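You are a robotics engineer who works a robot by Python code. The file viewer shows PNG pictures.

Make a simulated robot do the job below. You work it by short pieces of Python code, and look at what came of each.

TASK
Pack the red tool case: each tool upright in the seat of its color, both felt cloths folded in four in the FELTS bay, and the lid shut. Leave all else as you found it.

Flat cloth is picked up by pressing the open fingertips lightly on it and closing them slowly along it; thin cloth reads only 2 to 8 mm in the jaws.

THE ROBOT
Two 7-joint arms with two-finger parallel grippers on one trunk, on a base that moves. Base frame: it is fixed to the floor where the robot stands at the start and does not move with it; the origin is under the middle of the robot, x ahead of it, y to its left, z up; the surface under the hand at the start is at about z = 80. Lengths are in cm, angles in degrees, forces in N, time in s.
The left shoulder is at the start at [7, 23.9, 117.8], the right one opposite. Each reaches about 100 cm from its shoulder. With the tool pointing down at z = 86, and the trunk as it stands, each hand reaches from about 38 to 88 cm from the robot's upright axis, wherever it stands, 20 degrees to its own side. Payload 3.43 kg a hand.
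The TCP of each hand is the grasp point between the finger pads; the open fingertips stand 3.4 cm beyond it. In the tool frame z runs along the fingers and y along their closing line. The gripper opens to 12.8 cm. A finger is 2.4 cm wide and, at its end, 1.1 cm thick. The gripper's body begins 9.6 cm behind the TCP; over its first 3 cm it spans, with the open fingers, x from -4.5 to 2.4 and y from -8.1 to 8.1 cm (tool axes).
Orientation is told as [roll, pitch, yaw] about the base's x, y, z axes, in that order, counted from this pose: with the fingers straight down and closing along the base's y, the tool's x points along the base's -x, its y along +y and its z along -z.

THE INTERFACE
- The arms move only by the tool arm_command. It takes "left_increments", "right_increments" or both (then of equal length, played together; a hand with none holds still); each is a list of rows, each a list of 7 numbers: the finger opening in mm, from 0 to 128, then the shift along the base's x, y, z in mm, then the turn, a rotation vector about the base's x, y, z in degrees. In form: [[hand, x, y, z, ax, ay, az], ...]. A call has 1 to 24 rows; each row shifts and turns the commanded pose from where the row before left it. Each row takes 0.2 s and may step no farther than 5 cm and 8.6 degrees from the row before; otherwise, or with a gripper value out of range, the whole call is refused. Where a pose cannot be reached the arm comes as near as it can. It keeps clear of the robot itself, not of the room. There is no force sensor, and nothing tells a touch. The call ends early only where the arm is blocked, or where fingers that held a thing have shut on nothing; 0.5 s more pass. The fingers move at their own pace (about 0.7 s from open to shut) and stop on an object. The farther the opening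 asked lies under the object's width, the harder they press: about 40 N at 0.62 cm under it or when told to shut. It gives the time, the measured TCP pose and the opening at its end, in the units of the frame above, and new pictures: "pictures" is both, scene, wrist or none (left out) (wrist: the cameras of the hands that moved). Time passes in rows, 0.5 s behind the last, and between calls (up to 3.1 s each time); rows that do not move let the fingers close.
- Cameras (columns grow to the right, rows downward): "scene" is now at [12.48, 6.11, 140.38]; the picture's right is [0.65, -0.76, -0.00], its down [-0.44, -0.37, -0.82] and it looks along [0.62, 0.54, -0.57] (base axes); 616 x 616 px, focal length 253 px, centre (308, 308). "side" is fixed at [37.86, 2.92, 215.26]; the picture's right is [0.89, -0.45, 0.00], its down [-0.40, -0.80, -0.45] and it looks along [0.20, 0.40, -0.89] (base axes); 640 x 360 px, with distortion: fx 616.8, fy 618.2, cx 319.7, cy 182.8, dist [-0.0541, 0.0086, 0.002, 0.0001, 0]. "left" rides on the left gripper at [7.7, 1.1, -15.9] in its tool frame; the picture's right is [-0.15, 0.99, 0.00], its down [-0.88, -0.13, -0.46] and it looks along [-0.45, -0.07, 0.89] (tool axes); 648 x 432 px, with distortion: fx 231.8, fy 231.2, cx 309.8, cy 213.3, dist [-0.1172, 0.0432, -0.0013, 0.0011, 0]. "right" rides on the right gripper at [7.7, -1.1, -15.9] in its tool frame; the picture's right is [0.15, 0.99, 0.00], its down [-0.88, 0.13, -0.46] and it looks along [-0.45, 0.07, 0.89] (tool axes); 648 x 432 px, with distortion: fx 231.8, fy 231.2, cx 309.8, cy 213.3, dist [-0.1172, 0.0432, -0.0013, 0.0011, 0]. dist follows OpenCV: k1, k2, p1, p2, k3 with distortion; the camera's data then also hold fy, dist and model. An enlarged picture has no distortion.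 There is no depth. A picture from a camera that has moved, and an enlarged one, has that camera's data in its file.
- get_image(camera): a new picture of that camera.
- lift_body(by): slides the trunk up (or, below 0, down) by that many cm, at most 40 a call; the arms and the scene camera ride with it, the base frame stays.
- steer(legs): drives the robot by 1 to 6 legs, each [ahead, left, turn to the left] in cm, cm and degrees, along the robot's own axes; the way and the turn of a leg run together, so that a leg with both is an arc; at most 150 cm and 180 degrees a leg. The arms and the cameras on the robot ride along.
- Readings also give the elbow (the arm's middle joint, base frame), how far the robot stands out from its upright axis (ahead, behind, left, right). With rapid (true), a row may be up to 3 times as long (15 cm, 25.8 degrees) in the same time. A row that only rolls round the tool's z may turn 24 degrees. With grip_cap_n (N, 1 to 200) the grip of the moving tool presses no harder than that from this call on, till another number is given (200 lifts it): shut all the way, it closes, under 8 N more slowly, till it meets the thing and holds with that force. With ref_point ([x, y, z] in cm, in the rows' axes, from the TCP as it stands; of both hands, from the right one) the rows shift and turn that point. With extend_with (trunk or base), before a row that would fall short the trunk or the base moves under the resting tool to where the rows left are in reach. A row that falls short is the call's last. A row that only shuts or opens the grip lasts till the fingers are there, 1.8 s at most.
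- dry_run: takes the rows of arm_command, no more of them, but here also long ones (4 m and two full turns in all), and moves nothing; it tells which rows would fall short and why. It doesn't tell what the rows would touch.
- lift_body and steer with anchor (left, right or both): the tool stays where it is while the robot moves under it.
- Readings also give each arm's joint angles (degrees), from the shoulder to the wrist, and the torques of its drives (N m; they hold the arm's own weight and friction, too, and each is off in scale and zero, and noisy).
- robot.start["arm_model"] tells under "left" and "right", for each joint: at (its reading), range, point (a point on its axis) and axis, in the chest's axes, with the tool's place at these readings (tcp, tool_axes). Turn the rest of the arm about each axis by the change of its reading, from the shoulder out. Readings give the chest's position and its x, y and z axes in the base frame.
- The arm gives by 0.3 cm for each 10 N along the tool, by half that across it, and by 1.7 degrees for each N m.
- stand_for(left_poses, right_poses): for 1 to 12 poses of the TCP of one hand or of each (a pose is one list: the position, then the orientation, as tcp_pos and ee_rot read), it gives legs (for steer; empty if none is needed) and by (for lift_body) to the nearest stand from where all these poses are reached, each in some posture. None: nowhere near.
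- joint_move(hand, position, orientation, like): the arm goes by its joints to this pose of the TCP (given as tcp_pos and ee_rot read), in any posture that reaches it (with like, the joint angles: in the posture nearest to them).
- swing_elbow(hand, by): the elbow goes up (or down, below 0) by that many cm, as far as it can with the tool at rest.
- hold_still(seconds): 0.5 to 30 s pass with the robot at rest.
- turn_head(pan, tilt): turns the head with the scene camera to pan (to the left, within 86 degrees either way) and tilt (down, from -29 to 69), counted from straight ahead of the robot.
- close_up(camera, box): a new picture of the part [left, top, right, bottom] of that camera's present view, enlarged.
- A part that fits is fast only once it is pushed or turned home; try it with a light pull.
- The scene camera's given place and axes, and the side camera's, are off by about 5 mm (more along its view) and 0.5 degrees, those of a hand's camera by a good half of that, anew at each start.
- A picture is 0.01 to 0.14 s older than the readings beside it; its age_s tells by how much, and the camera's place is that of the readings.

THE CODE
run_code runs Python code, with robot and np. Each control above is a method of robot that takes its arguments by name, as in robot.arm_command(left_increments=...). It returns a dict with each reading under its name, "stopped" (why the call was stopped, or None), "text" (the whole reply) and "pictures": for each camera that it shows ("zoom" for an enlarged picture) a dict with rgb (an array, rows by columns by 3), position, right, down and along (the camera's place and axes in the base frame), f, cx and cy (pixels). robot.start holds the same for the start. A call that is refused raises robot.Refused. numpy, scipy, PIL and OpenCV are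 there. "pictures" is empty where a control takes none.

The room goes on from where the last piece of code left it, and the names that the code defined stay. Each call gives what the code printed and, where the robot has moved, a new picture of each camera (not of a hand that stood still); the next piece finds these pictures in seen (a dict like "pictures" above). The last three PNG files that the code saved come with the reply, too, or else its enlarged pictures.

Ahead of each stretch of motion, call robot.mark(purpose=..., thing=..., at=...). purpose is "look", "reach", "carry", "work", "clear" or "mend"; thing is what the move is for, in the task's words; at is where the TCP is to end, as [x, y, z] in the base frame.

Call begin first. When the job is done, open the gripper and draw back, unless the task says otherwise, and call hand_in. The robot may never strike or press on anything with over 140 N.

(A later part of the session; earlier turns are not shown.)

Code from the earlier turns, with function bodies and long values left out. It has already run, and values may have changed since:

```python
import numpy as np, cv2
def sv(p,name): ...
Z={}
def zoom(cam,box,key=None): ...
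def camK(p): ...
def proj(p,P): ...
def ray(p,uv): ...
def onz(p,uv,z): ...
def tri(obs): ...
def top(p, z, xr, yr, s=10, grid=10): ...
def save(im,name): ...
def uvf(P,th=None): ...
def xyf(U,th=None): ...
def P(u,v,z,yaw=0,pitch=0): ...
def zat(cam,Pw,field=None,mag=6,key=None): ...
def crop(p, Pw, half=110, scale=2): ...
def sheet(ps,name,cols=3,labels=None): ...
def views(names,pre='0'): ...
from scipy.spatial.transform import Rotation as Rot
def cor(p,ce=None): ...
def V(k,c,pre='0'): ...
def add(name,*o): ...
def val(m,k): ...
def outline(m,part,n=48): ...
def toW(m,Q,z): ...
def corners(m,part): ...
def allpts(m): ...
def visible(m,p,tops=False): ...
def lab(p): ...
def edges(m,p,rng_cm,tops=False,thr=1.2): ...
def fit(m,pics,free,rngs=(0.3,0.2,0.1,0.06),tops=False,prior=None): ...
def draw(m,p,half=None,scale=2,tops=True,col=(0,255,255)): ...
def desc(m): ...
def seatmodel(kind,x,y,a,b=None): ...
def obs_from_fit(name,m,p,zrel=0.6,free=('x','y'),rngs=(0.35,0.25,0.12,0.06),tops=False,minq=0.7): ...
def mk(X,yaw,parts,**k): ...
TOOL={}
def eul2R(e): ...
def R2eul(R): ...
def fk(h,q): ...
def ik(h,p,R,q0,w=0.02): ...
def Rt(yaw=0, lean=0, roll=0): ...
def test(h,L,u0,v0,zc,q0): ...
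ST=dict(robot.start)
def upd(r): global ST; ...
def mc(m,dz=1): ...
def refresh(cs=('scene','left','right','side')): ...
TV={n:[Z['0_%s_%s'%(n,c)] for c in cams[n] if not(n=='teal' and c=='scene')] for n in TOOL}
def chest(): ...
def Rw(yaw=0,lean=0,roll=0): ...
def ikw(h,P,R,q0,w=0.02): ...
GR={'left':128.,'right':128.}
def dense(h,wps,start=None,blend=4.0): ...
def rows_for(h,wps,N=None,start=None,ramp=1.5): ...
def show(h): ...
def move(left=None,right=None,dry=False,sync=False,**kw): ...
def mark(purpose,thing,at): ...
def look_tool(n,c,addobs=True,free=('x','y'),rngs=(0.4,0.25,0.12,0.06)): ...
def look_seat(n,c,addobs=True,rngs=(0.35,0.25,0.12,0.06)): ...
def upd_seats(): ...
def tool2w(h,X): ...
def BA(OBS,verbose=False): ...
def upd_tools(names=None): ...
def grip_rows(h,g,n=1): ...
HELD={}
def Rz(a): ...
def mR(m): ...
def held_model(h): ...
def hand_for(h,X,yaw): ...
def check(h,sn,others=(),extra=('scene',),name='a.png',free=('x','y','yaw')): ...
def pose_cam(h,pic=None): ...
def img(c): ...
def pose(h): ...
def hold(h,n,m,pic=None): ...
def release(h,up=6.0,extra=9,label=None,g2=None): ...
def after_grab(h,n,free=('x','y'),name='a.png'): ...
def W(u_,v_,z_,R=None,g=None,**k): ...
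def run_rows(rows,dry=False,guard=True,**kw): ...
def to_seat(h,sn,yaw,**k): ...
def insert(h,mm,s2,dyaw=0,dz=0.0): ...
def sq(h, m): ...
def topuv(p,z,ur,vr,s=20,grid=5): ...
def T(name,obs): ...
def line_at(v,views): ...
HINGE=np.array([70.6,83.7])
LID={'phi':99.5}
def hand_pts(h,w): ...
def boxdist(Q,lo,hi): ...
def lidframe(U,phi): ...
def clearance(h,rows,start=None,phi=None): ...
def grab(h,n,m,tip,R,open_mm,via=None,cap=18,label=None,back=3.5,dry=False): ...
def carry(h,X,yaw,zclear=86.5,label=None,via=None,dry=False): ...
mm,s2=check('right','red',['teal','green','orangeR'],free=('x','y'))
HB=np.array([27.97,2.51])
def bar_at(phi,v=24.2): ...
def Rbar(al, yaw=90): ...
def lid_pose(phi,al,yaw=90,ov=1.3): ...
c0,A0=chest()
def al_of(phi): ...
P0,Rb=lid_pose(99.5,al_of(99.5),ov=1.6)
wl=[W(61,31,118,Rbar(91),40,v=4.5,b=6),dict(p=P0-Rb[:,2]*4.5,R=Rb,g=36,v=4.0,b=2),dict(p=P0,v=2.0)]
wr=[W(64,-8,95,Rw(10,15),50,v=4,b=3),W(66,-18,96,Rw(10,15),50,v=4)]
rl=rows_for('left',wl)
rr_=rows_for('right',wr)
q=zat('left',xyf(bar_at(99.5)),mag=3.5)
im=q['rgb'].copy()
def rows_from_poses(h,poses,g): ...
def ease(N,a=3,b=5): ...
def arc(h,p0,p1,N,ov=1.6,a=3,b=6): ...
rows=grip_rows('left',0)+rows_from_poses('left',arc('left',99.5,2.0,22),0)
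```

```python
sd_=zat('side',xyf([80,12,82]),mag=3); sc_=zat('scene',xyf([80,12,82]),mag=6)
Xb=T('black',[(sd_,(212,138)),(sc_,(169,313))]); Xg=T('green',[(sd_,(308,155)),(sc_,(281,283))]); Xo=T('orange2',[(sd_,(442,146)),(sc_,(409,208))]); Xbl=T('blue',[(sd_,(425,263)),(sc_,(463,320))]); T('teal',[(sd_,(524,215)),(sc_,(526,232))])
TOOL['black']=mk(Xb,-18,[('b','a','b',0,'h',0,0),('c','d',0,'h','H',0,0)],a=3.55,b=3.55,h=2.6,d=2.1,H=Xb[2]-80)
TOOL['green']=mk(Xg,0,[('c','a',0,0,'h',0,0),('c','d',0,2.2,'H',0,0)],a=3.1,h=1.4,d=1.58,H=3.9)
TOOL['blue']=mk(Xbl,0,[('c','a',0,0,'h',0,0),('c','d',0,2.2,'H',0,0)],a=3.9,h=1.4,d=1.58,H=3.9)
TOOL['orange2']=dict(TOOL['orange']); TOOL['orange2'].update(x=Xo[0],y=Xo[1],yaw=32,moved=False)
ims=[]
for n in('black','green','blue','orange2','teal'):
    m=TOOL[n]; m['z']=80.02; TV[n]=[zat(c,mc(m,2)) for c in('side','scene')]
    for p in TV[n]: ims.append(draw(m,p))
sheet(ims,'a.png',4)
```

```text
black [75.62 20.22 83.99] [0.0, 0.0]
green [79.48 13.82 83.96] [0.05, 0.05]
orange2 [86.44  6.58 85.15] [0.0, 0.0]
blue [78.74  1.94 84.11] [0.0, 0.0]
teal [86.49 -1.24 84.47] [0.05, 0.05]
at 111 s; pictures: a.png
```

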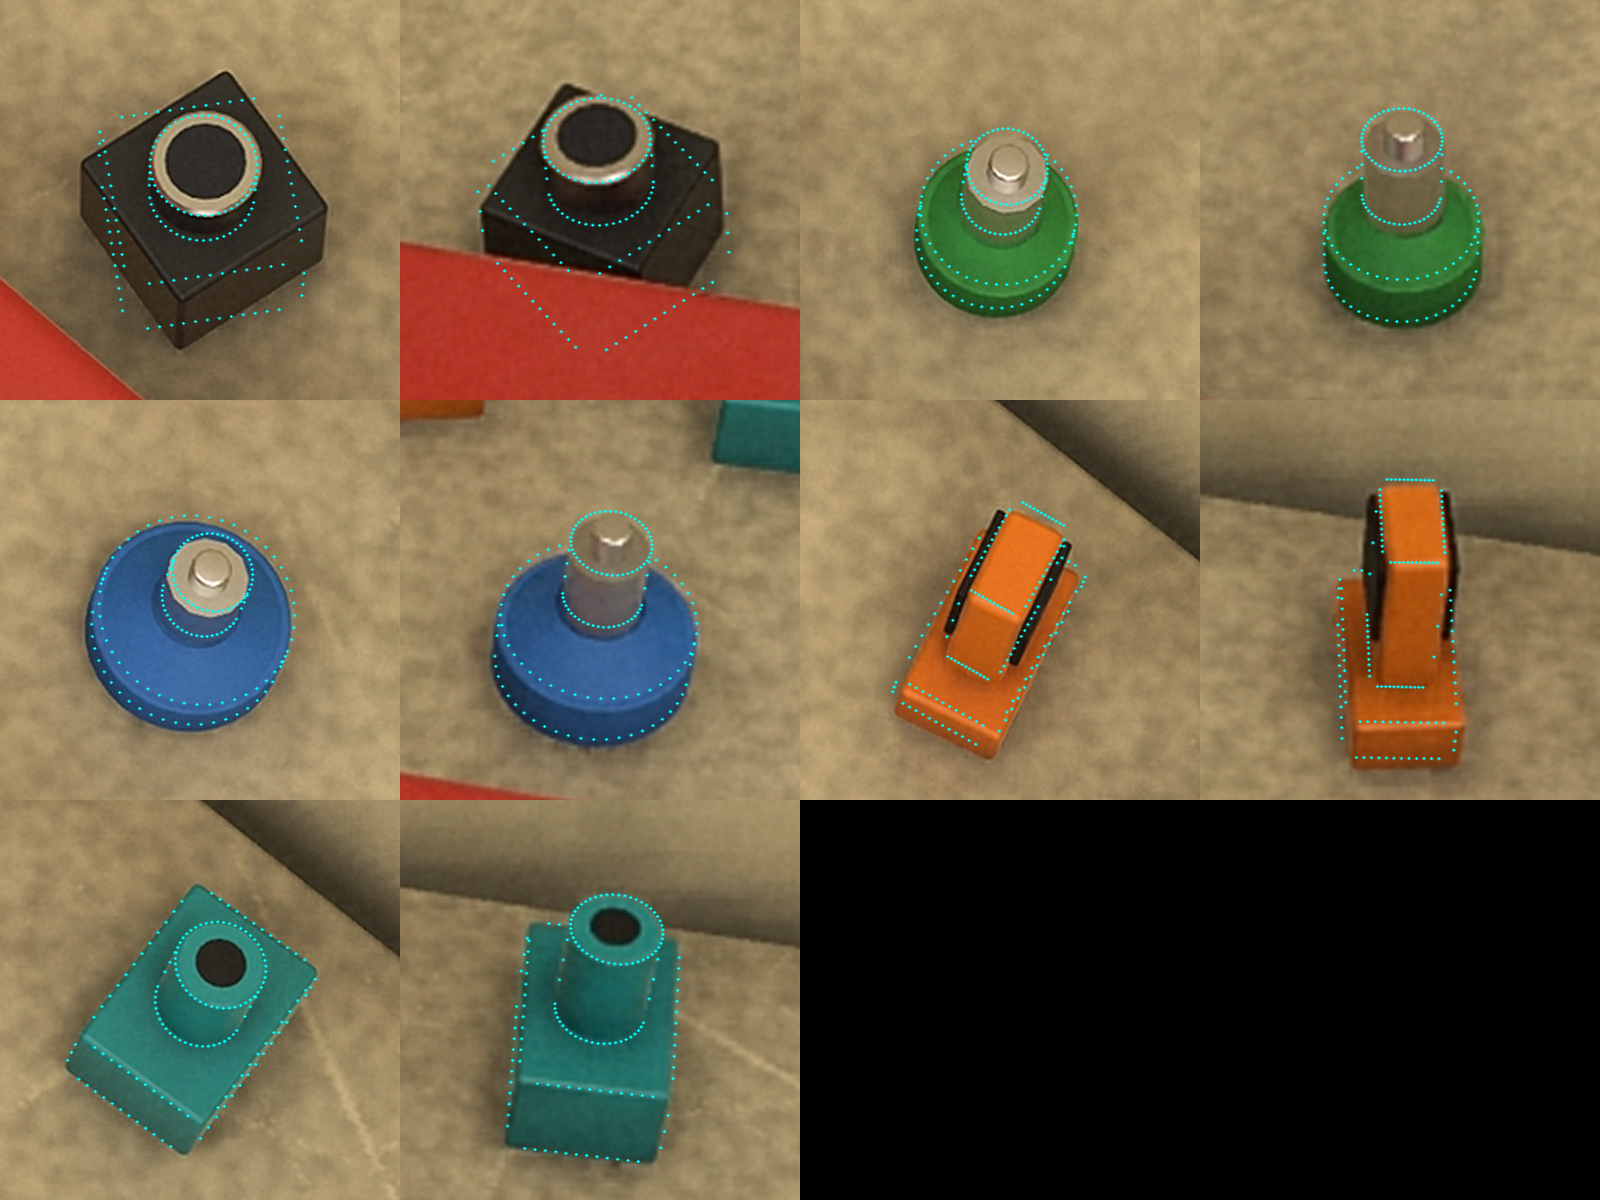

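```python
TOOL['black'].update(yaw=4,H=4.05)
for n in('green','blue'):
    TOOL[n].update(H=3.6,h=1.3); TOOL[n]['parts']=[('c','a',0,0,'h',0,0),('c','d',0,2.0,'H',0,0)]
TOOL['orange2'].update(x=TOOL['orange2']['x']-0.1,y=TOOL['orange2']['y']-0.1)
ims=[]
for n in('black','green','blue','orange2','teal'):
    m=TOOL[n]; pics=TV[n]+([Z['blue0']] if n=='blue' else [])
    m=fit(m,pics,['x','y']+(['yaw'] if 'b' in m else []),(0.3,0.2,0.12),True)
    if n in('black','green','blue'): m=fit(m,pics,['x','y','a','h','d','H']+(['b','yaw'] if 'b' in m else []),(0.2,0.12,0.06),True,prior=dict(d=.2,H=.3))
    TOOL[n]=m; print(n,desc(m))
    for p in TV[n]: ims.append(draw(m,p))
sheet(ims,'a.png',4)
c0,A0=chest()
for zc in(141,132,126):
  for n,yaw,lean in[('blue',20,15),('green',25,20),('black',TOOL['black']['yaw']-21.5+90,20),('black',TOOL['black']['yaw']-21.5,20),('orange2',TOOL['orange2']['yaw']-21.5,25),('teal',3,20)]:
    R=Rw(yaw,lean); P_=mc(TOOL[n],2)-R[:,2]*3.4
    q,e,pts=ik('right',A0.T@(P_-[c0[0],c0[1],zc]),A0.T@R,np.array(ST['right_joint angles']))
    print(zc,n,'%.0f %.2f'%(yaw,e),q.round(0),uvf(pts[3]@A0.T+[c0[0],c0[1],zc]).round(0))
```

```text
black xyz 63.00 46.56 80.02 uv 75.68 20.23 yaw 7.3 a=3.61 b=3.61 h=2.71 d=2.18 H=3.93 q(200, 0.008, 0.83)
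green xyz 68.82 41.87 80.02 uv 79.38 13.74 yaw 0.0 a=3.19 h=1.15 d=1.57 H=3.82 q(232, 0.007, 0.97)
blue xyz 72.42 30.61 80.02 uv 78.60 1.94 yaw 0.0 a=3.99 h=1.19 d=1.57 H=3.84 q(232, 0.005, 0.91)
orange2 xyz 77.87 37.65 80.02 uv 86.25 6.49 yaw 36.1 a=3.96 b=2.19 h=1.13 c=2.15 d=1.20 H=4.89 e=0.00 moved=0.00 q(175, 0.014, 0.79)
teal xyz 80.88 30.53 80.02 uv 86.44 -1.24 yaw 24.5 a=4.15 b=2.97 h=2.04 d=1.77 H=4.44 e=0.00 q(198, 0.012, 0.78)
141 blue 20 0.00 [  66.    3. -104.   52. -111.   52. -140.] [ 52. -23. 123.]
141 green 25 0.00 [  63.  -12. -102.   34. -112.   48. -147.] [ 49. -12. 122.]
141 black 76 7.08 [  78.  -13. -137.   56.  -90.   23. -170.] [ 53. -12. 130.]
141 black -14 2.73 [  58.  -21.  -90.   32. -138.   63. -101.] [ 46.  -5. 120.]
141 orange2 15 0.01 [  63.  -11. -100.   22. -111.   42. -148.] [ 49. -12. 122.]
141 teal 3 0.01 [  64.   -5.  -99.   27. -111.   48. -139.] [ 51. -17. 122.]
132 blue 20 0.00 [  74.    8. -103.   66. -110.   60. -134.] [ 54. -26. 120.]
132 green 25 0.00 [  72.   -5. -102.   53. -112.   56. -137.] [ 53. -16. 119.]
132 black 76 6.12 [  85.   -9. -129.   65.  -90.   31. -170.] [ 54. -14. 127.]
132 black -14 0.50 [  65.  -21.  -90.   38. -132.   73.  -99.] [ 48.  -5. 116.]
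132 orange2 15 0.00 [  72.   -2. -102.   48. -115.   51. -133.] [ 53. -19. 118.]
132 teal 3 0.00 [  73.    4. -101.   49. -112.   57. -127.] [ 54. -23. 119.]
126 blue 20 0.00 [  79.   10. -101.   72. -108.   64. -133.] [ 55. -28. 117.]
126 green 25 0.00 [  77.   -3. -101.   60. -111.   61. -135.] [ 54. -18. 116.]
126 black 76 5.83 [  89.   -6. -123.   69.  -90.   37. -170.] [ 55. -16. 124.]
126 black -14 0.00 [  75.  -20. -101.   44. -116.   74.  -94.] [ 51.  -6. 116.]
126 orange2 15 0.00 [  78.    1. -101.   56. -114.   56. -130.] [ 55. -21. 116.]
126 teal 3 0.00 [  78.    6. -100.   57. -111.   62. -125.] [ 55. -25. 117.]
at 111 s; pictures: a.png
```

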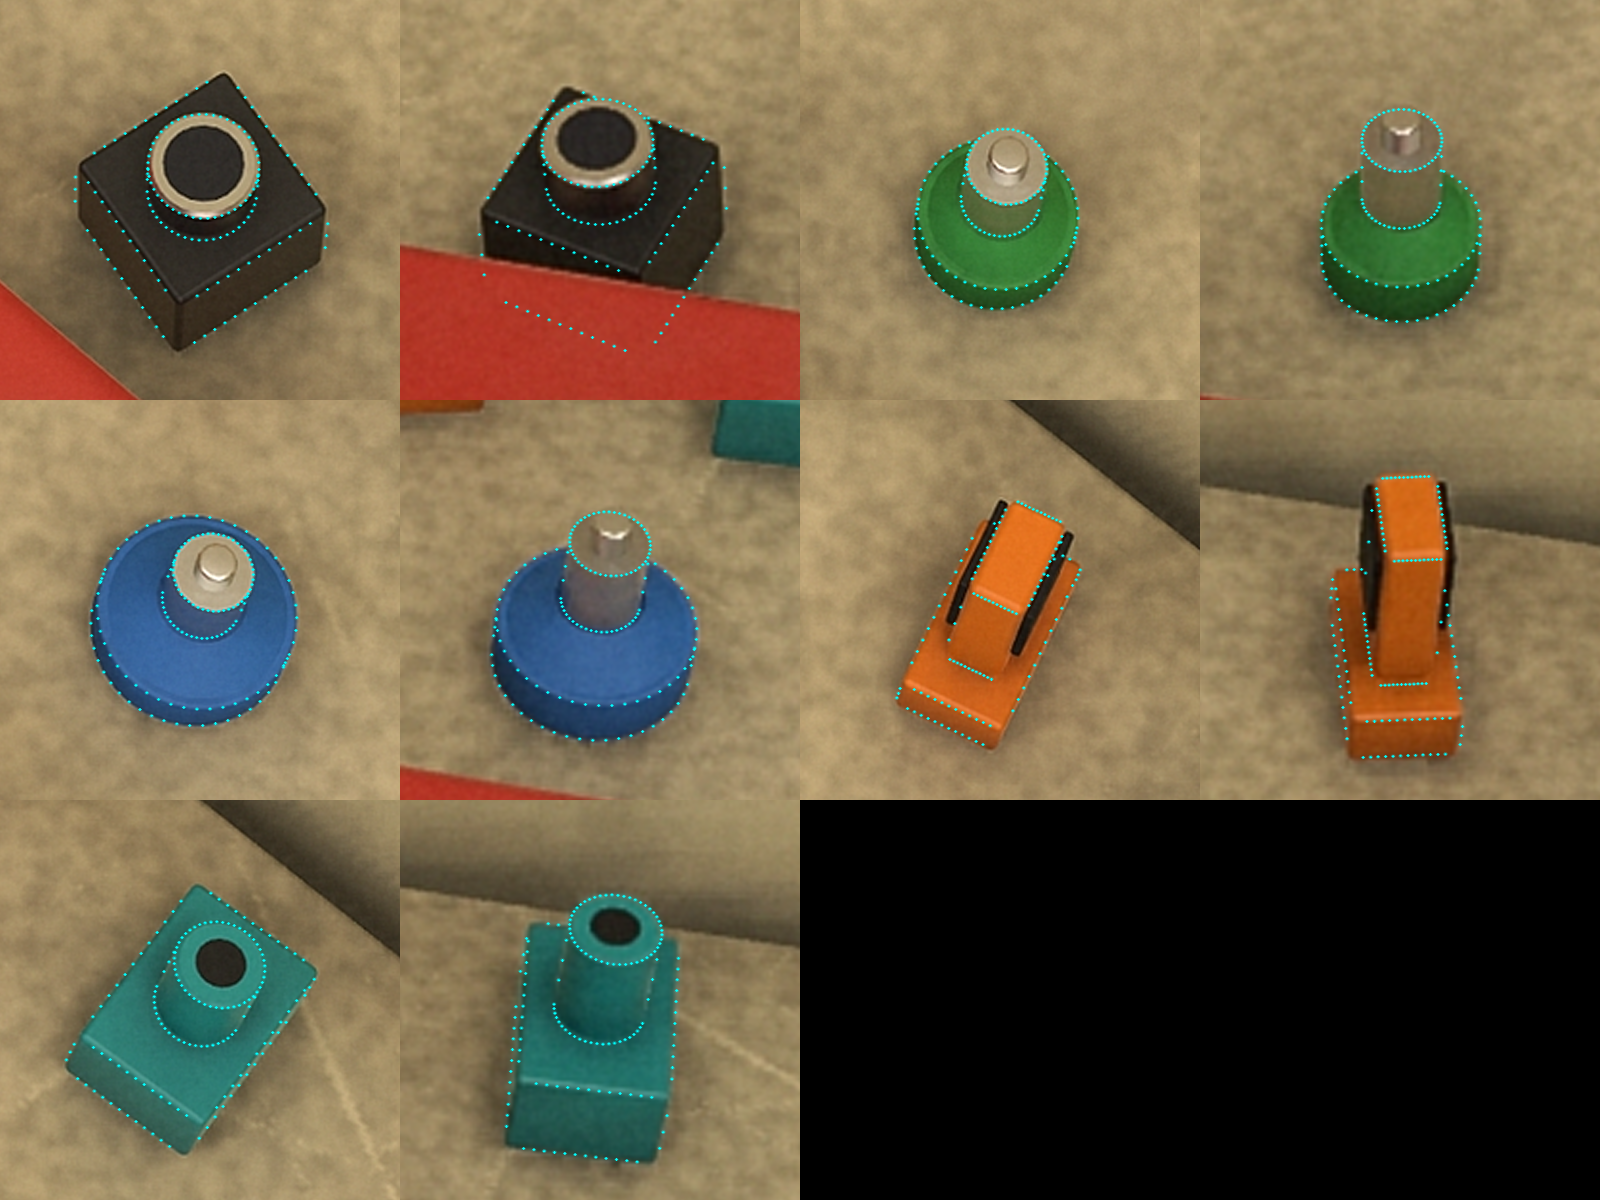

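```python
PK=dict(blue=(20,15,2.5),green=(28,22,2.55),black=(34,18,3.17),orange2=(TOOL['orange2']['yaw']-21.5,28,2.8),teal=(17,24,2.7))
for n,(yaw,lean,tip) in PK.items():
    R=Rw(yaw,lean); P_=mc(TOOL[n],tip)-R[:,2]*3.4
    q,e,pts=ikw('right',P_,R,ST['right_joint angles']); print(n,'%.2f'%e,q.round(0),pts[3].round(0))
    clearance('right',[[36,0,0,0,0,0,0]],start=(P_,R))
m=TOOL['blue']; R=Rw(*PK['blue'][:2])
grab('right','blue',m,2.5,R,34,via=[W(73,-4,93.5,R,34,v=4.5,b=3)],back=4.5,dry=True)
save(topuv(zat('right',xyf([55,-8,80]),mag=1.5),80,(30,90),(-25,10),14),'a.png')
save(topuv(Z['felt_gray0'],80,(28,62),(-40,0),20),'b.png')
```

```text
blue 0.00 [  67.    4. -104.   54. -111.   53. -139.] [ 52. -23. 123.]
min clearance: lid 4.2 (row 0) wall 9.2 lowest z 82.2
green 0.00 [  65.   -9. -104.   40. -114.   46. -146.] [ 50. -14. 122.]
min clearance: lid 3.9 (row 0) wall 8.9 lowest z 82.1
black 0.01 [  63.  -18. -101.   32. -110.   51. -156.] [ 48.  -8. 122.]
min clearance: lid 0.9 (row 0) wall 11.1 lowest z 82.8
orange2 0.00 [  65.   -6. -104.   34. -117.   41. -136.] [ 51. -16. 122.]
min clearance: lid 5.3 (row 0) wall 3.5 lowest z 82.3
teal 0.00 [  66.    3. -102.   41. -112.   43. -145.] [ 52. -22. 123.]
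min clearance: lid 6.7 (row 0) wall 3.2 lowest z 82.2
min clearance: lid 2.5 (row 4) wall 9.2 lowest z 82.2
dry 12 rows: every row is in reach
at 111 s; pictures: scene, side, a.png, b.png
```

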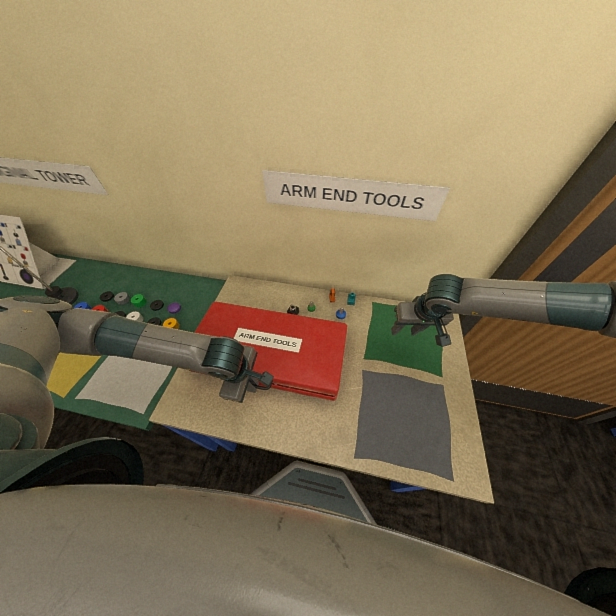

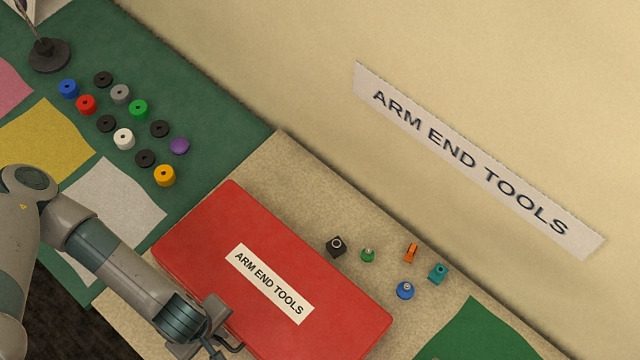

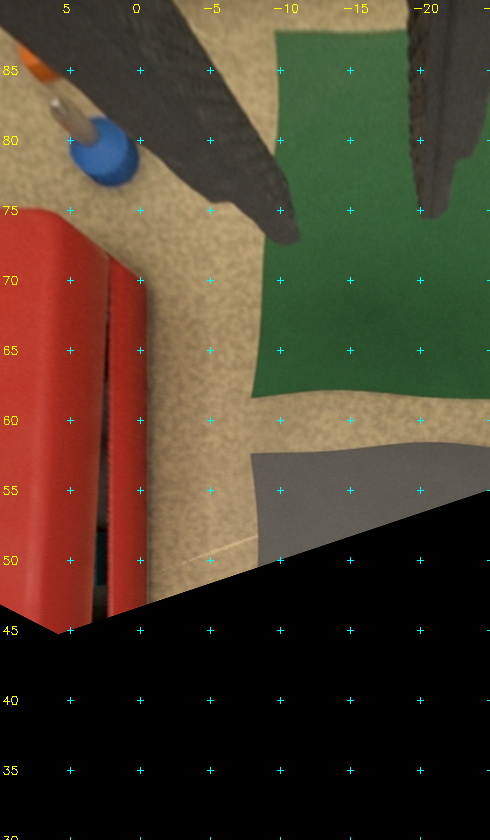

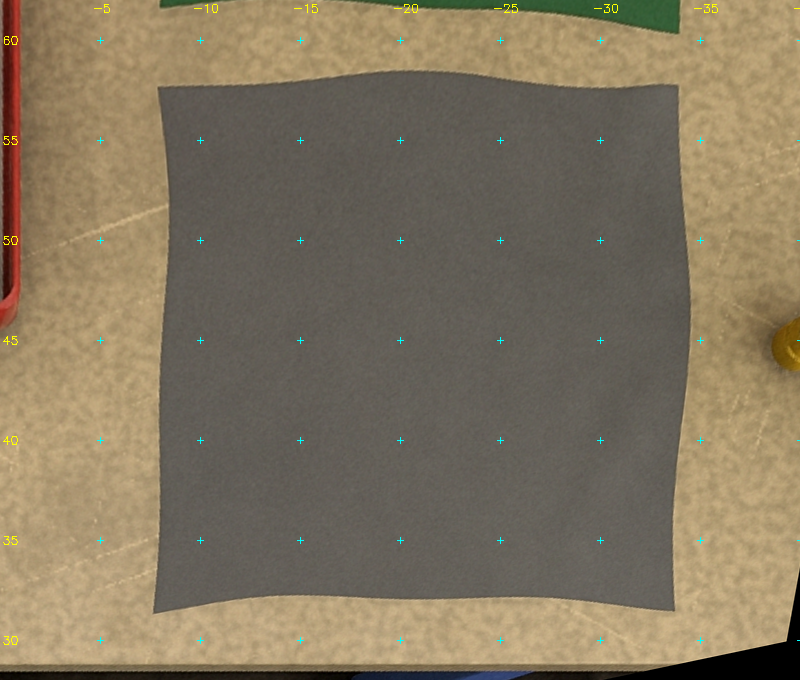

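```python
def grab(h,n,m,tip,R,open_mm,via=None,cap=18,label=None,back=3.5,dry=False,shut=0,minc=0.8):
    c=np.array([m['x'],m['y'],m['z']+tip]); P_=c-R[:,2]*3.4
    w=(via or [])+[dict(p=P_-R[:,2]*back,R=R,g=open_mm,v=3.5,b=1.5),dict(p=P_,v=2.0)]
    rows=rows_for(h,w)+grip_rows(h,open_mm)+grip_rows(h,shut)
    cl=clearance(h,rows)
    if dry: return run_rows({h:rows},dry=True)
    if cl[:,:2].min()<minc: raise RuntimeError('too close')
    mark('reach',label or n+' tool',P_)
    return run_rows({h:rows},grip_cap_n=cap)
grab('right','blue',TOOL['blue'],2.5,R,34,via=[W(73,-4,93.5,R,34,v=4.5,b=3)],back=4.5,shut=13.5,cap=14)
mm=after_grab('right','blue',name='b.png')
print(ST['left_gripper_width'])
```

```text
min clearance: lid 2.5 (row 4) wall 9.2 lowest z 82.2
right uvz [77.8   1.68 85.77] rpy(table) [  0.  -15.   19.8] w 1.34 q [  69.    4. -107.   56. -110.   52. -137.] elbow [ 52. -23. 124.] t 115.8
blue moved by [ 0.07 -0.02  0.  ] dyaw 0.0 (31, 0.01, 0.94)
in hand [ 0.62 -0.06  5.79]
0.99
at 116 s; pictures: scene, right, side, b.png
```

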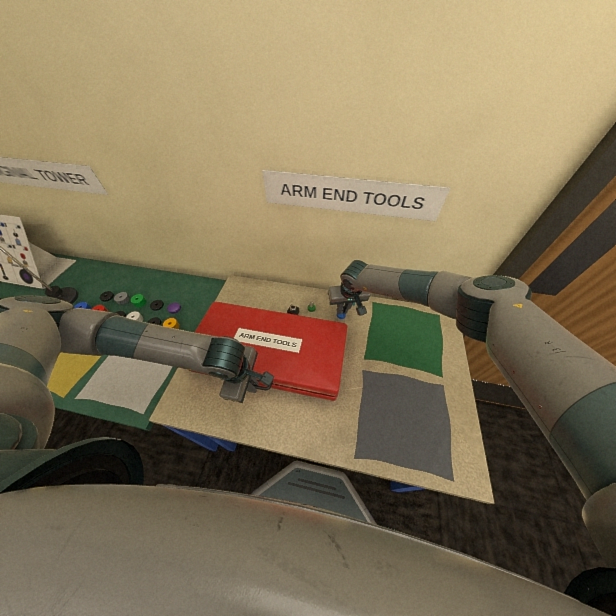

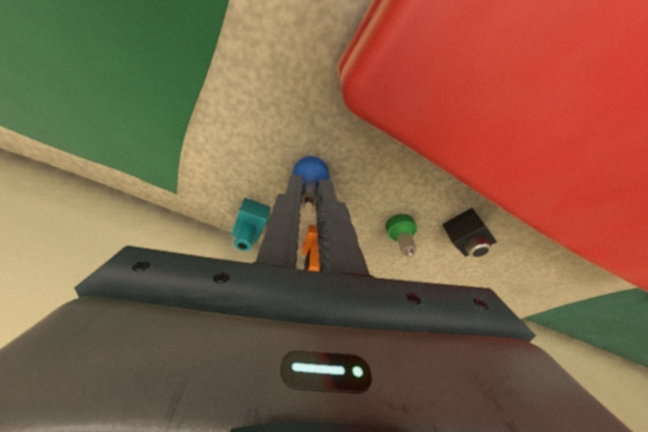

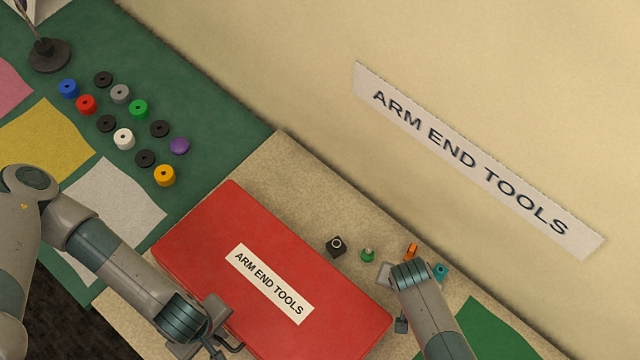

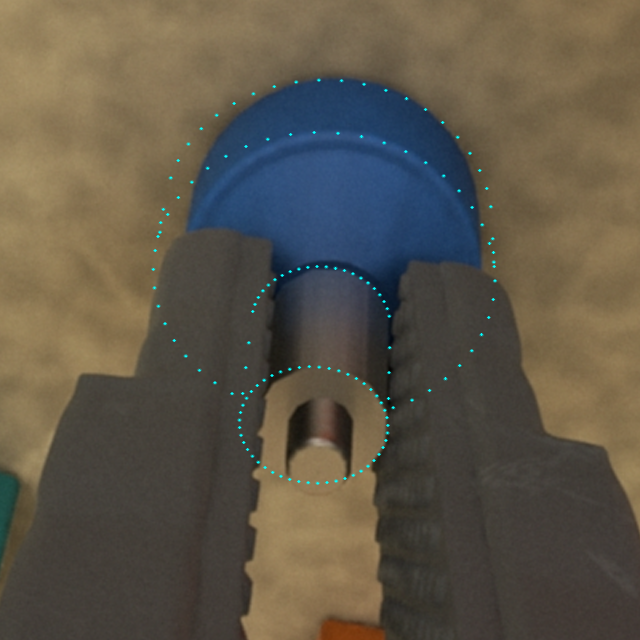

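```python
def stage(h,u,v,dyaw,zclear,via=None,extra=9,up=6):
    m=held_model(h); X=xyf([u,v,80.04]); 
    vv=[]
    for (a,b,f) in via or []:
        P1,R1=hand_for(h,xyf([a,b,zclear]),m['yaw']+dyaw*f); vv.append(dict(p=P1,R=R1,v=4.5,b=4))
    carry(h,X,m['yaw']+dyaw,zclear=zclear,via=vv)
    m=held_model(h); q=zat(h,mc(m,1.5),mag=5); f=fit(m,[q],['x','y'],(0.15,0.1,0.06),True); sl=uvf(mc(f))-uvf(mc(m)); print('slip',sl,f['q'],'z %.2f'%m['z'])
    sheet([draw(m,q,half=200,scale=1.4)],'c.png')
    if abs(sl).max()>0.2 or not f['q'][2]>0.6: raise RuntimeError('look before letting go')
    release(h,extra=extra,up=up)
HELD['right']['t'][1]=0.03
stage('right',44,-5.4,-20,83.5,via=[(76,-5.6,0.8)],extra=11,up=6)
R=Rw(*PK['green'][:2])
grab('right','green',TOOL['green'],PK['green'][2],R,34,via=[W(56,-4,96,Rw(8,17),30,v=4.8,b=5),W(71.5,9.5,95.5,R,34,v=4.8,b=3)],back=4.5,shut=13.5,cap=14)
mm=after_grab('right','green',name='b.png')
```

```text
min clearance: lid 1.7 (row 10) wall 9.2 lowest z 82.2
right uvz [43.02 -5.5  85.8 ] rpy(table) [  0.2 -15.   -0.1] w 1.34 q [  59.   21. -117.  121. -150.   84.  -65.] elbow [ 47. -36. 118.] t 119.6
slip [ 0.03 -0.08  0.  ] (23, 0.012, 0.87) z 80.05
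right uvz [43.14 -5.45 91.84] rpy(table) [  0.3 -15.   -0.1] w 2.46 q [  63.   22. -113.  129. -144.   89.  -63.] elbow [ 49. -36. 121.] t 121.5
min clearance: lid 1.8 (row 1) wall 8.9 lowest z 82.1
STOPPED stopped in row 16 (right hand): the held thing left the tool; the commanded pose is now the measured one
t: 127.6
left_tcp_pos: [30.62, 37.98, 88.95]
left_ee_rot: [-7.7, 0.4, 112.0]
left_gripper_width: 0.99
left_joint angles: [48.3, 52.4, -97.1, 131.3, -144.6, 78.0, -2.4]
left_joint torques: [10.94, 8.72, 5.88, 3.26, -0.34, 0.82, -0.11]
left_elbow: [10.9, 64.9, 121.4]
right_tcp_pos: [67.98, 41.13, 85.58]
right_ee_rot: [-0.4, -21.8, 49.4]
right_gripper_width: 1.36
right_joint angles: [65.9, -8.7, -106.8, 42.1, -112.5, 45.6, -143.0]
right_joint torques: [34.12, -4.28, 6.26, -0.58, -0.09, -0.33, -0.01]
right_elbow: [52.2, 5.6, 122.9]
right joints allow a turn about the tool's z of: [340.0, -30.0]
trunk travel left (down, up): [-88.8, 5.2]
robot x, y, heading: [5.38, 2.57, 21.6]
stands out: [75.0, 30.0, 63.0, 31.0]
chest position: [5.65, 2.92, 140.8]
chest axes: [[0.9305, 0.3664, -0.0039], [-0.3664, 0.9305, -0.0014], [0.0031, 0.0027, 1.0]]
head pan, tilt: [12.1, 52.0]
stopped in row 16 (right hand): the held thing left the tool; the commanded pose is now the measured one
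Traceback (most recent call last):
  File "code55", line 15, in <module>
    grab('right','green',TOOL['green'],PK['green'][2],R,34,via=[W(56,-4,96,Rw(8,17),30,v=4.8,b=5),W(71.5,9.5,95.5,R,34,v=4.8,b=3)],back=4.5,shut=13.5,cap=14)
    ~~~~^^^^^^^^^^^^^^^^^^^^^^^^^^^^^^^^^^^^^^^^^^^^^^^^^^^^^^^^^^^^^^^^^^^^^^^^^^^^^^^^^^^^^^^^^^^^^^^^^^^^^^^^^^^^^^^^^^^^^^^^^^^^^^^^^^^^^^^^^^^^^^^^^^^^^
  File "code54", line 10, in grab
    return run_rows({h:rows},grip_cap_n=cap)
  File "code34", line 17, in run_rows
    if r['stopped'] or 'short' in r['text']: print(r['text']); raise RuntimeError('stopped')
                                                               ^^^^^^^^^^^^^^^^^^^^^^^^^^^^^
RuntimeError: stopped
at 128 s; pictures: scene, right, side, c.png
```

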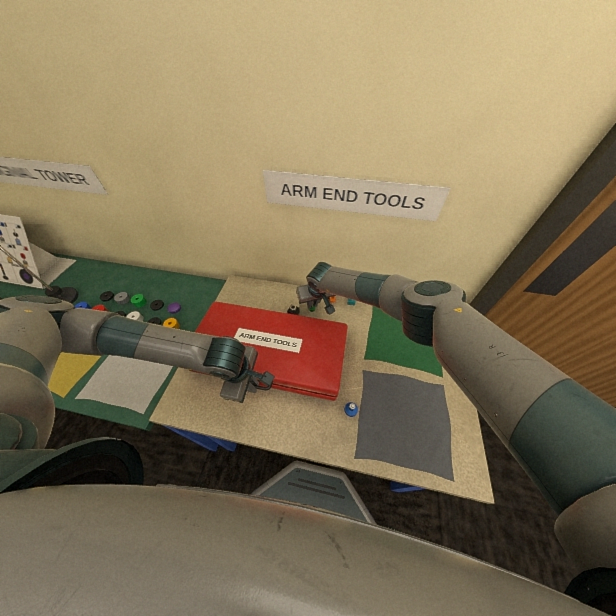

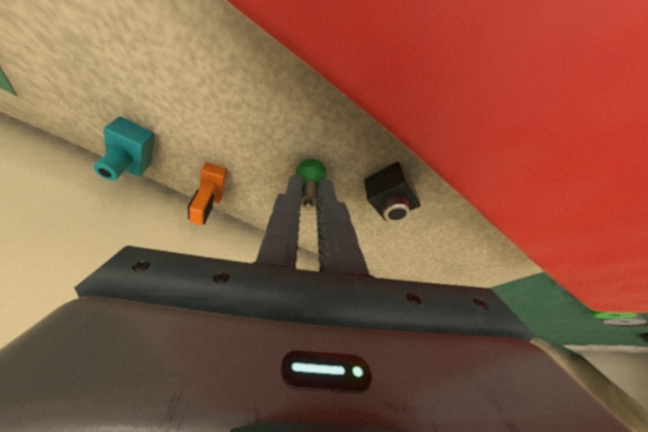

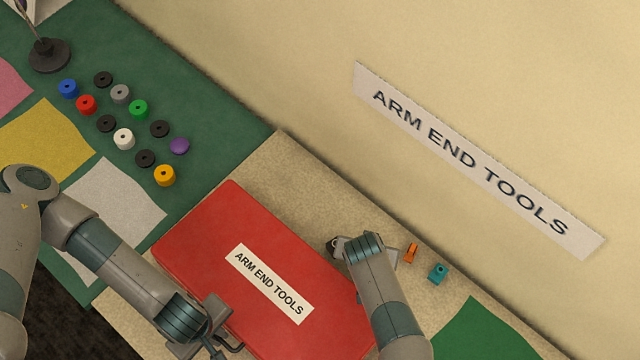

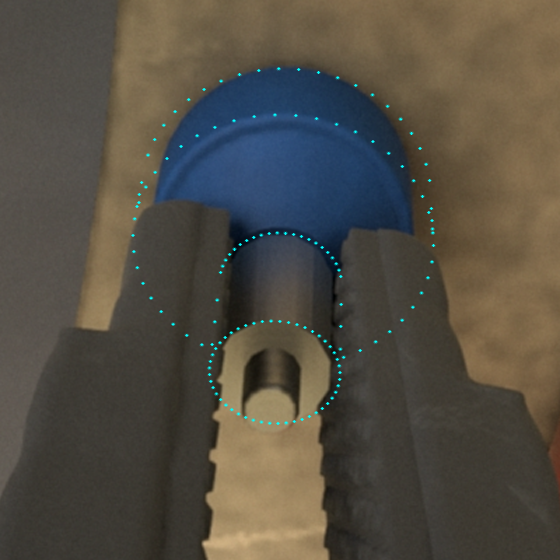

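```python
show('right'); mm=after_grab('right','green',name='b.png'); print(GR)
```

```text
right uvz [78.29 13.24 85.62] rpy(table) [ -0.4 -21.8  27.9] w 1.36 q [  66.   -9. -107.   42. -112.   46. -143.] elbow [ 51. -14. 123.] t 127.6
green moved by [0.1  0.09 0.  ] dyaw 0.0 (28, 0.01, 0.93)
in hand [ 0.85 -0.01  5.69]
{'left': 0, 'right': 13.5}
at 128 s; pictures: b.png
```

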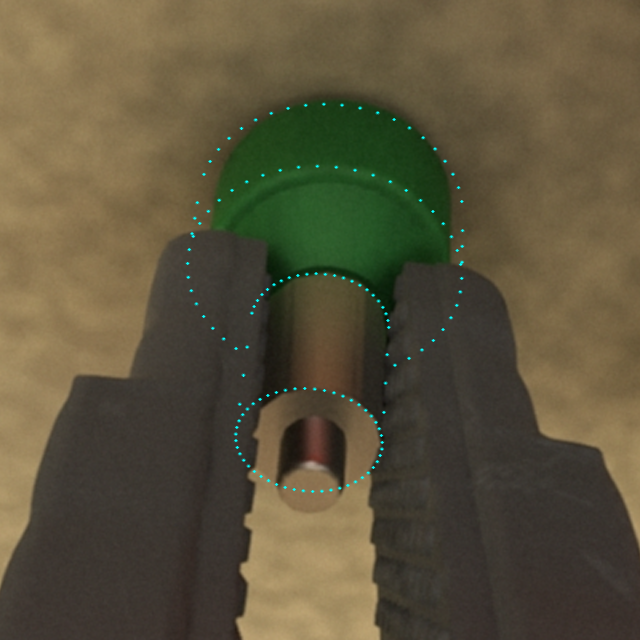

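```python
HELD['right']['t'][1]=0.03
stage('right',51,-5.2,-28,83.5,via=[(77.5,-5.5,0.8)],extra=11,up=6)
for yaw,lean in[(34,18),(28,18),(30,16),(38,17),(22,20)]:
    R=Rw(yaw,lean); print(yaw,lean)
    grab('right','black',TOOL['black'],3.17,R,34,via=[W(59,-2,96.5,Rw(12,20),30,v=4.8,b=5),W(71.5,17,95.8,R,34,v=4.8,b=2)],back=4.5,dry=True)
```

```text
min clearance: lid 1.4 (row 13) wall 8.9 lowest z 82.0
right uvz [49.66 -5.3  85.75] rpy(table) [ -0.4 -21.9   0.1] w 1.39 q [  60.   21. -115.  116. -154.   82.  -68.] elbow [ 48. -36. 119.] t 130.9
slip [-0.02 -0.02  0.  ] (33, 0.01, 0.88) z 80.15
right uvz [49.64 -5.29 91.78] rpy(table) [ -0.4 -21.9   0.1] w 2.5 q [  65.   22. -112.  123. -148.   87.  -67.] elbow [ 49. -37. 122.] t 132.7
34 18
min clearance: lid 0.9 (row 10) wall 11.1 lowest z 82.8
dry 15 rows: every row is in reach
28 18
min clearance: lid 1.0 (row 10) wall 11.8 lowest z 82.8
dry 15 rows: every row is in reach
30 16
min clearance: lid 1.2 (row 10) wall 11.1 lowest z 82.9
dry 15 rows: every row is in reach
38 17
min clearance: lid 0.9 (row 10) wall 10.4 lowest z 82.8
dry 15 rows: every row is in reach
22 20
min clearance: lid 1.0 (row 11) wall 13.0 lowest z 82.8
dry 15 rows: every row is in reach
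at 133 s; pictures: scene, right, side, c.png
```

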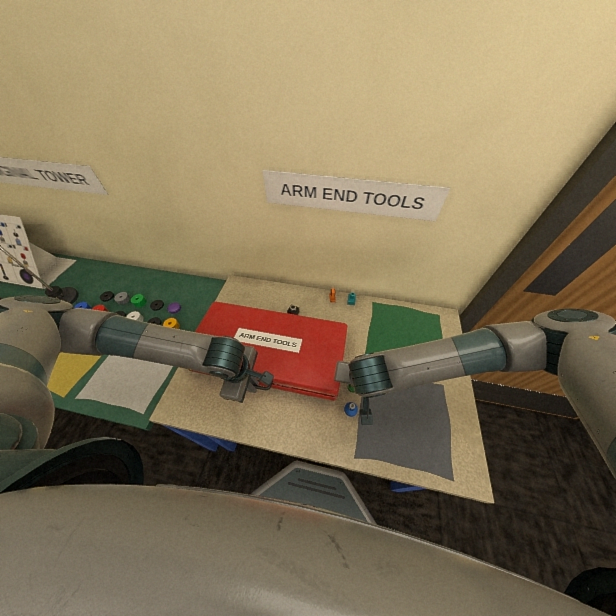

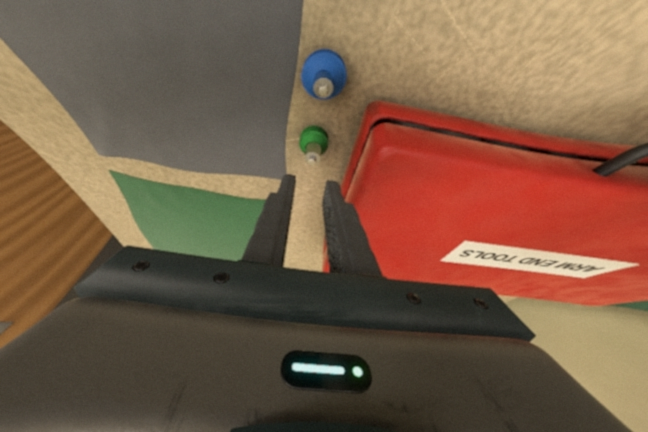

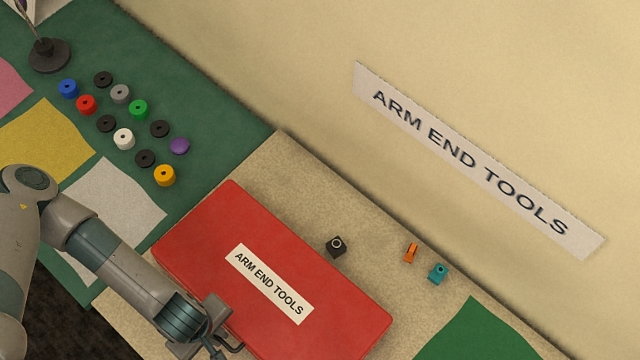

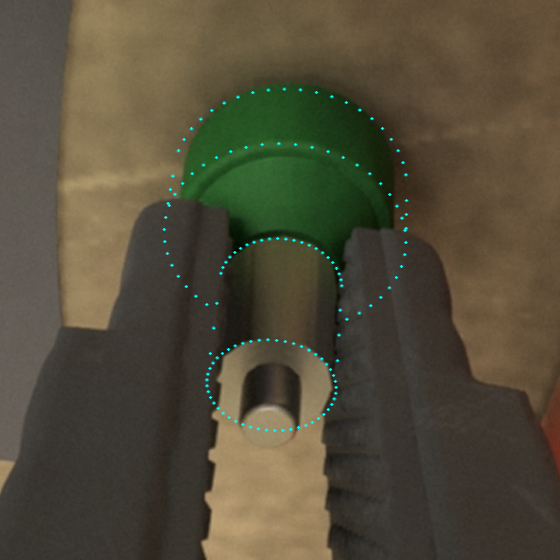

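```python
R=Rw(28,16)
grab('right','black',TOOL['black'],3.13,R,34,via=[W(59,-2,96.5,Rw(12,20),30,v=4.8,b=5),W(72,17.3,95.5,R,34,v=4.8,b=2)],back=4.5,cap=16)
mm=after_grab('right','black',('x','y','yaw'),name='b.png')
```

```text
min clearance: lid 1.2 (row 10) wall 11.4 lowest z 82.8
right uvz [75.04 19.98 86.65] rpy(table) [ -0.  -16.1  28. ] w 2.08 q [  64.  -21. -104.   27. -106.   52. -152.] elbow [ 47.  -5. 123.] t 136.8
black moved by [0.08 0.15 0.  ] dyaw 0.9 (46, 0.006, 0.87)
in hand [1.04 0.02 6.6 ]
at 137 s; pictures: scene, right, side, b.png
```

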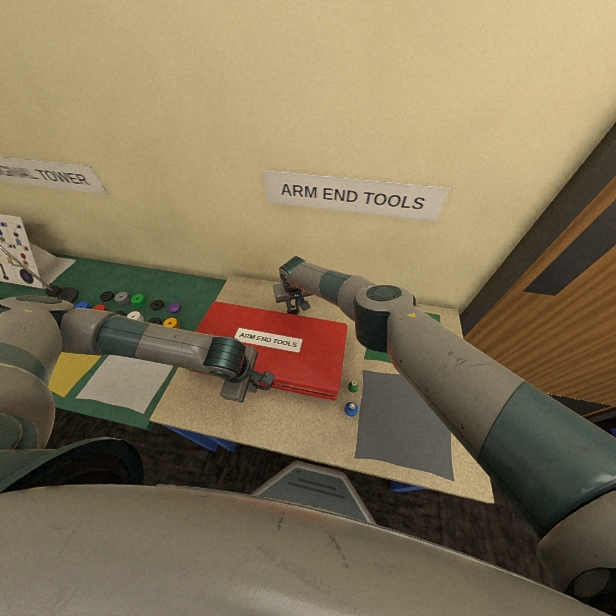

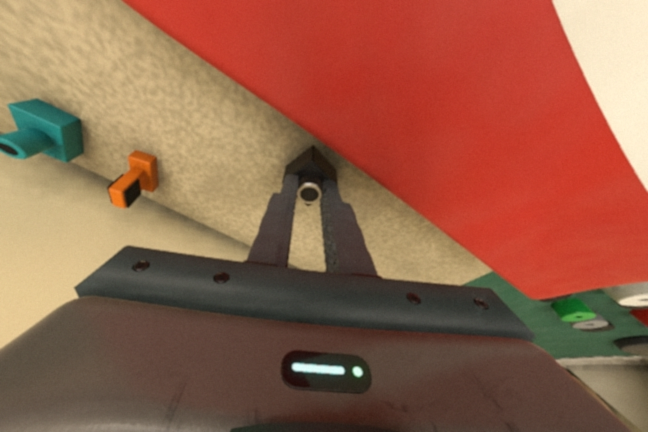

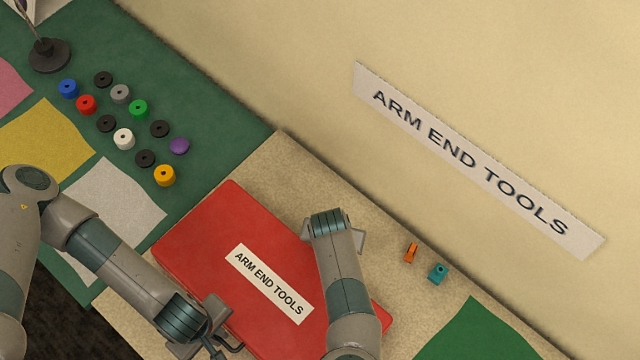

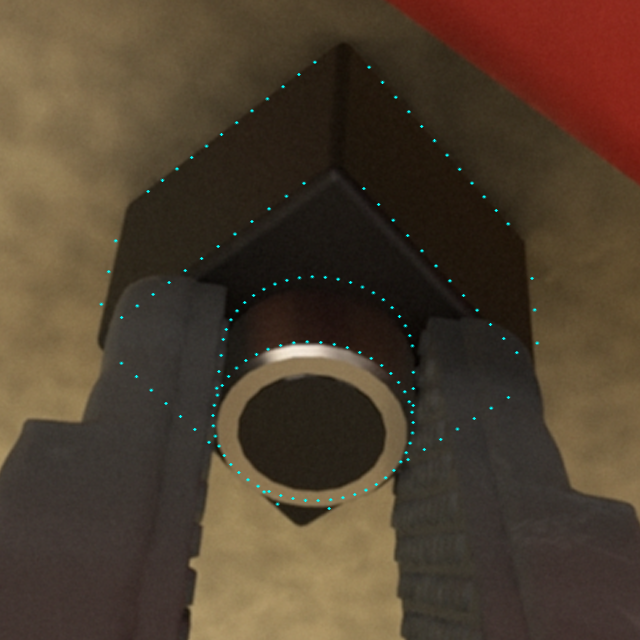

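```python
TOOL['black'].update(a=3.56,b=3.56,h=2.8,H=4.0)
stage('right',58,-5.3,0,84,via=[(77.8,9,0),(76.5,-5.8,0)],extra=9,up=5)
R=Rw(*PK['orange2'][:2])
grab('right','orange2',TOOL['orange2'],2.8,R,34,via=[W(72,-5.5,93,Rw(20,24),32,v=4.8,b=5)],back=5.5,cap=20,label='orange tool')
mm=after_grab('right','orange2',('x','y','yaw'),name='b.png')
```

```text
min clearance: lid 1.6 (row 13) wall 9.4 lowest z 83.1
right uvz [57.13 -5.9  86.63] rpy(table) [ -0.1 -16.1  28. ] w 2.08 q [  66.   26. -110.  106. -138.   62. -111.] elbow [ 49. -40. 123.] t 140.3
slip [-0.03 -0.01  0.  ] (44, 0.01, 0.91) z 80.00
right uvz [57.13 -5.85 91.41] rpy(table) [ -0.1 -16.1  27.9] w 2.96 q [  70.   27. -109.  112. -135.   66. -110.] elbow [ 49. -41. 126.] t 142.0
min clearance: lid 1.5 (row 0) wall 3.5 lowest z 82.3
right uvz [84.7   5.98 85.84] rpy(table) [ -0.1 -28.   14.5] w 1.51 q [  64.   -5. -101.   38. -122.   43. -134.] elbow [ 51. -17. 122.] t 146.9
orange2 moved by [-0.01 -0.1   0.  ] dyaw 0.6 (34, 0.011, 0.94)
in hand [1.33 0.03 5.88]
at 147 s; pictures: scene, right, side, c.png, b.png
```

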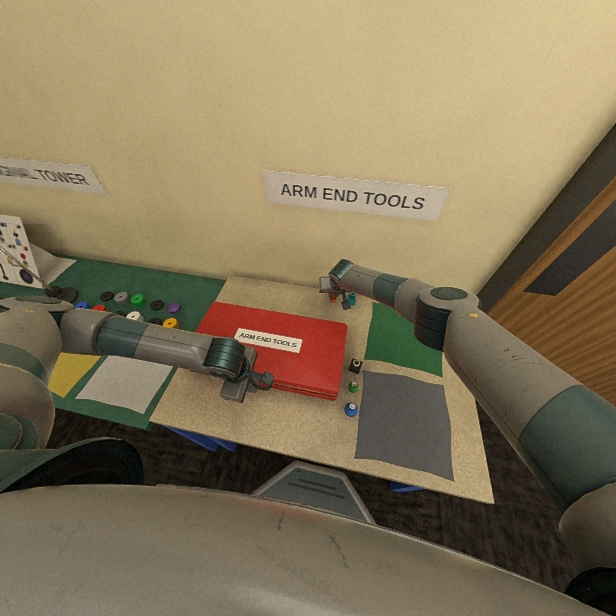

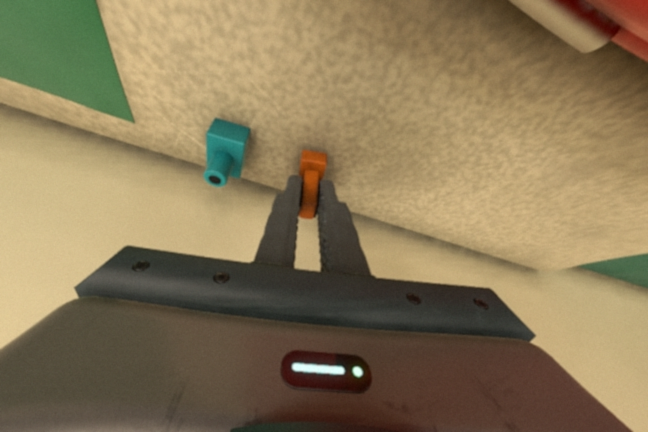

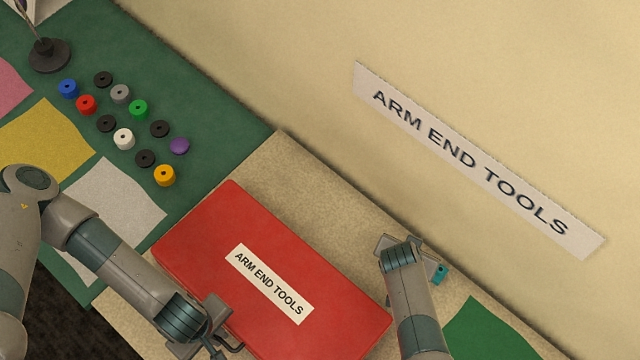

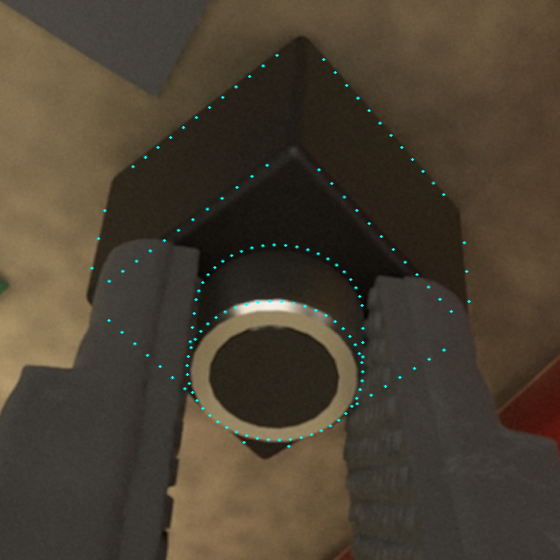

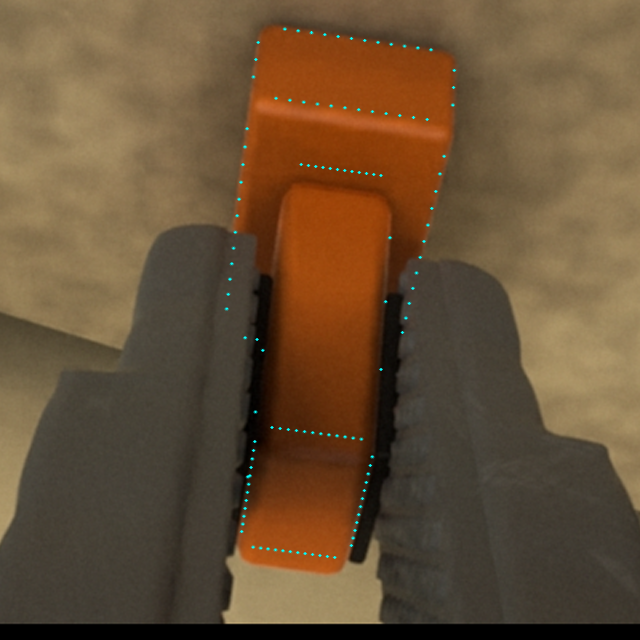

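```python
for n in('orange','orange2'): TOOL[n].update(h=1.4,H=5.15,c=2.0,a=4.0,b=2.2)
stage('right',65.3,-5.2,-14.5,83.3,via=[(79,1.5,0.3),(74.5,-5.4,0.8)],extra=9,up=6)
R=Rw(*PK['teal'][:2])
grab('right','teal',TOOL['teal'],2.65,R,34,via=[W(76,-4.5,92.3,Rw(10,25),32,v=4.5,b=4)],back=4.5,cap=22)
mm=after_grab('right','teal',('x','y','yaw'),name='b.png')
```

```text
min clearance: lid 1.4 (row 9) wall 3.7 lowest z 82.3
right uvz [63.68 -5.23 85.81] rpy(table) [  0.2 -27.8  -0. ] w 1.51 q [  61.   21. -107.   98. -153.   71.  -82.] elbow [ 48. -36. 120.] t 150.2
slip [ 0.   -0.03  0.  ] (61, 0.007, 0.98) z 79.98
right uvz [63.68 -5.24 91.82] rpy(table) [  0.2 -28.    0. ] w 2.42 q [  66.   23. -105.  106. -148.   76.  -82.] elbow [ 49. -37. 123.] t 152.1
min clearance: lid 1.4 (row 1) wall 3.2 lowest z 82.2
right uvz [85.18 -1.57 85.83] rpy(table) [ -0.2 -24.   16.9] w 1.66 q [  66.    3. -102.   43. -113.   43. -143.] elbow [ 52. -23. 123.] t 155.3
teal moved by [0.05 0.07 0.  ] dyaw 1.5 (46, 0.008, 0.98)
in hand [1.11 0.01 5.87]
at 155 s; pictures: scene, right, side, c.png, b.png
```

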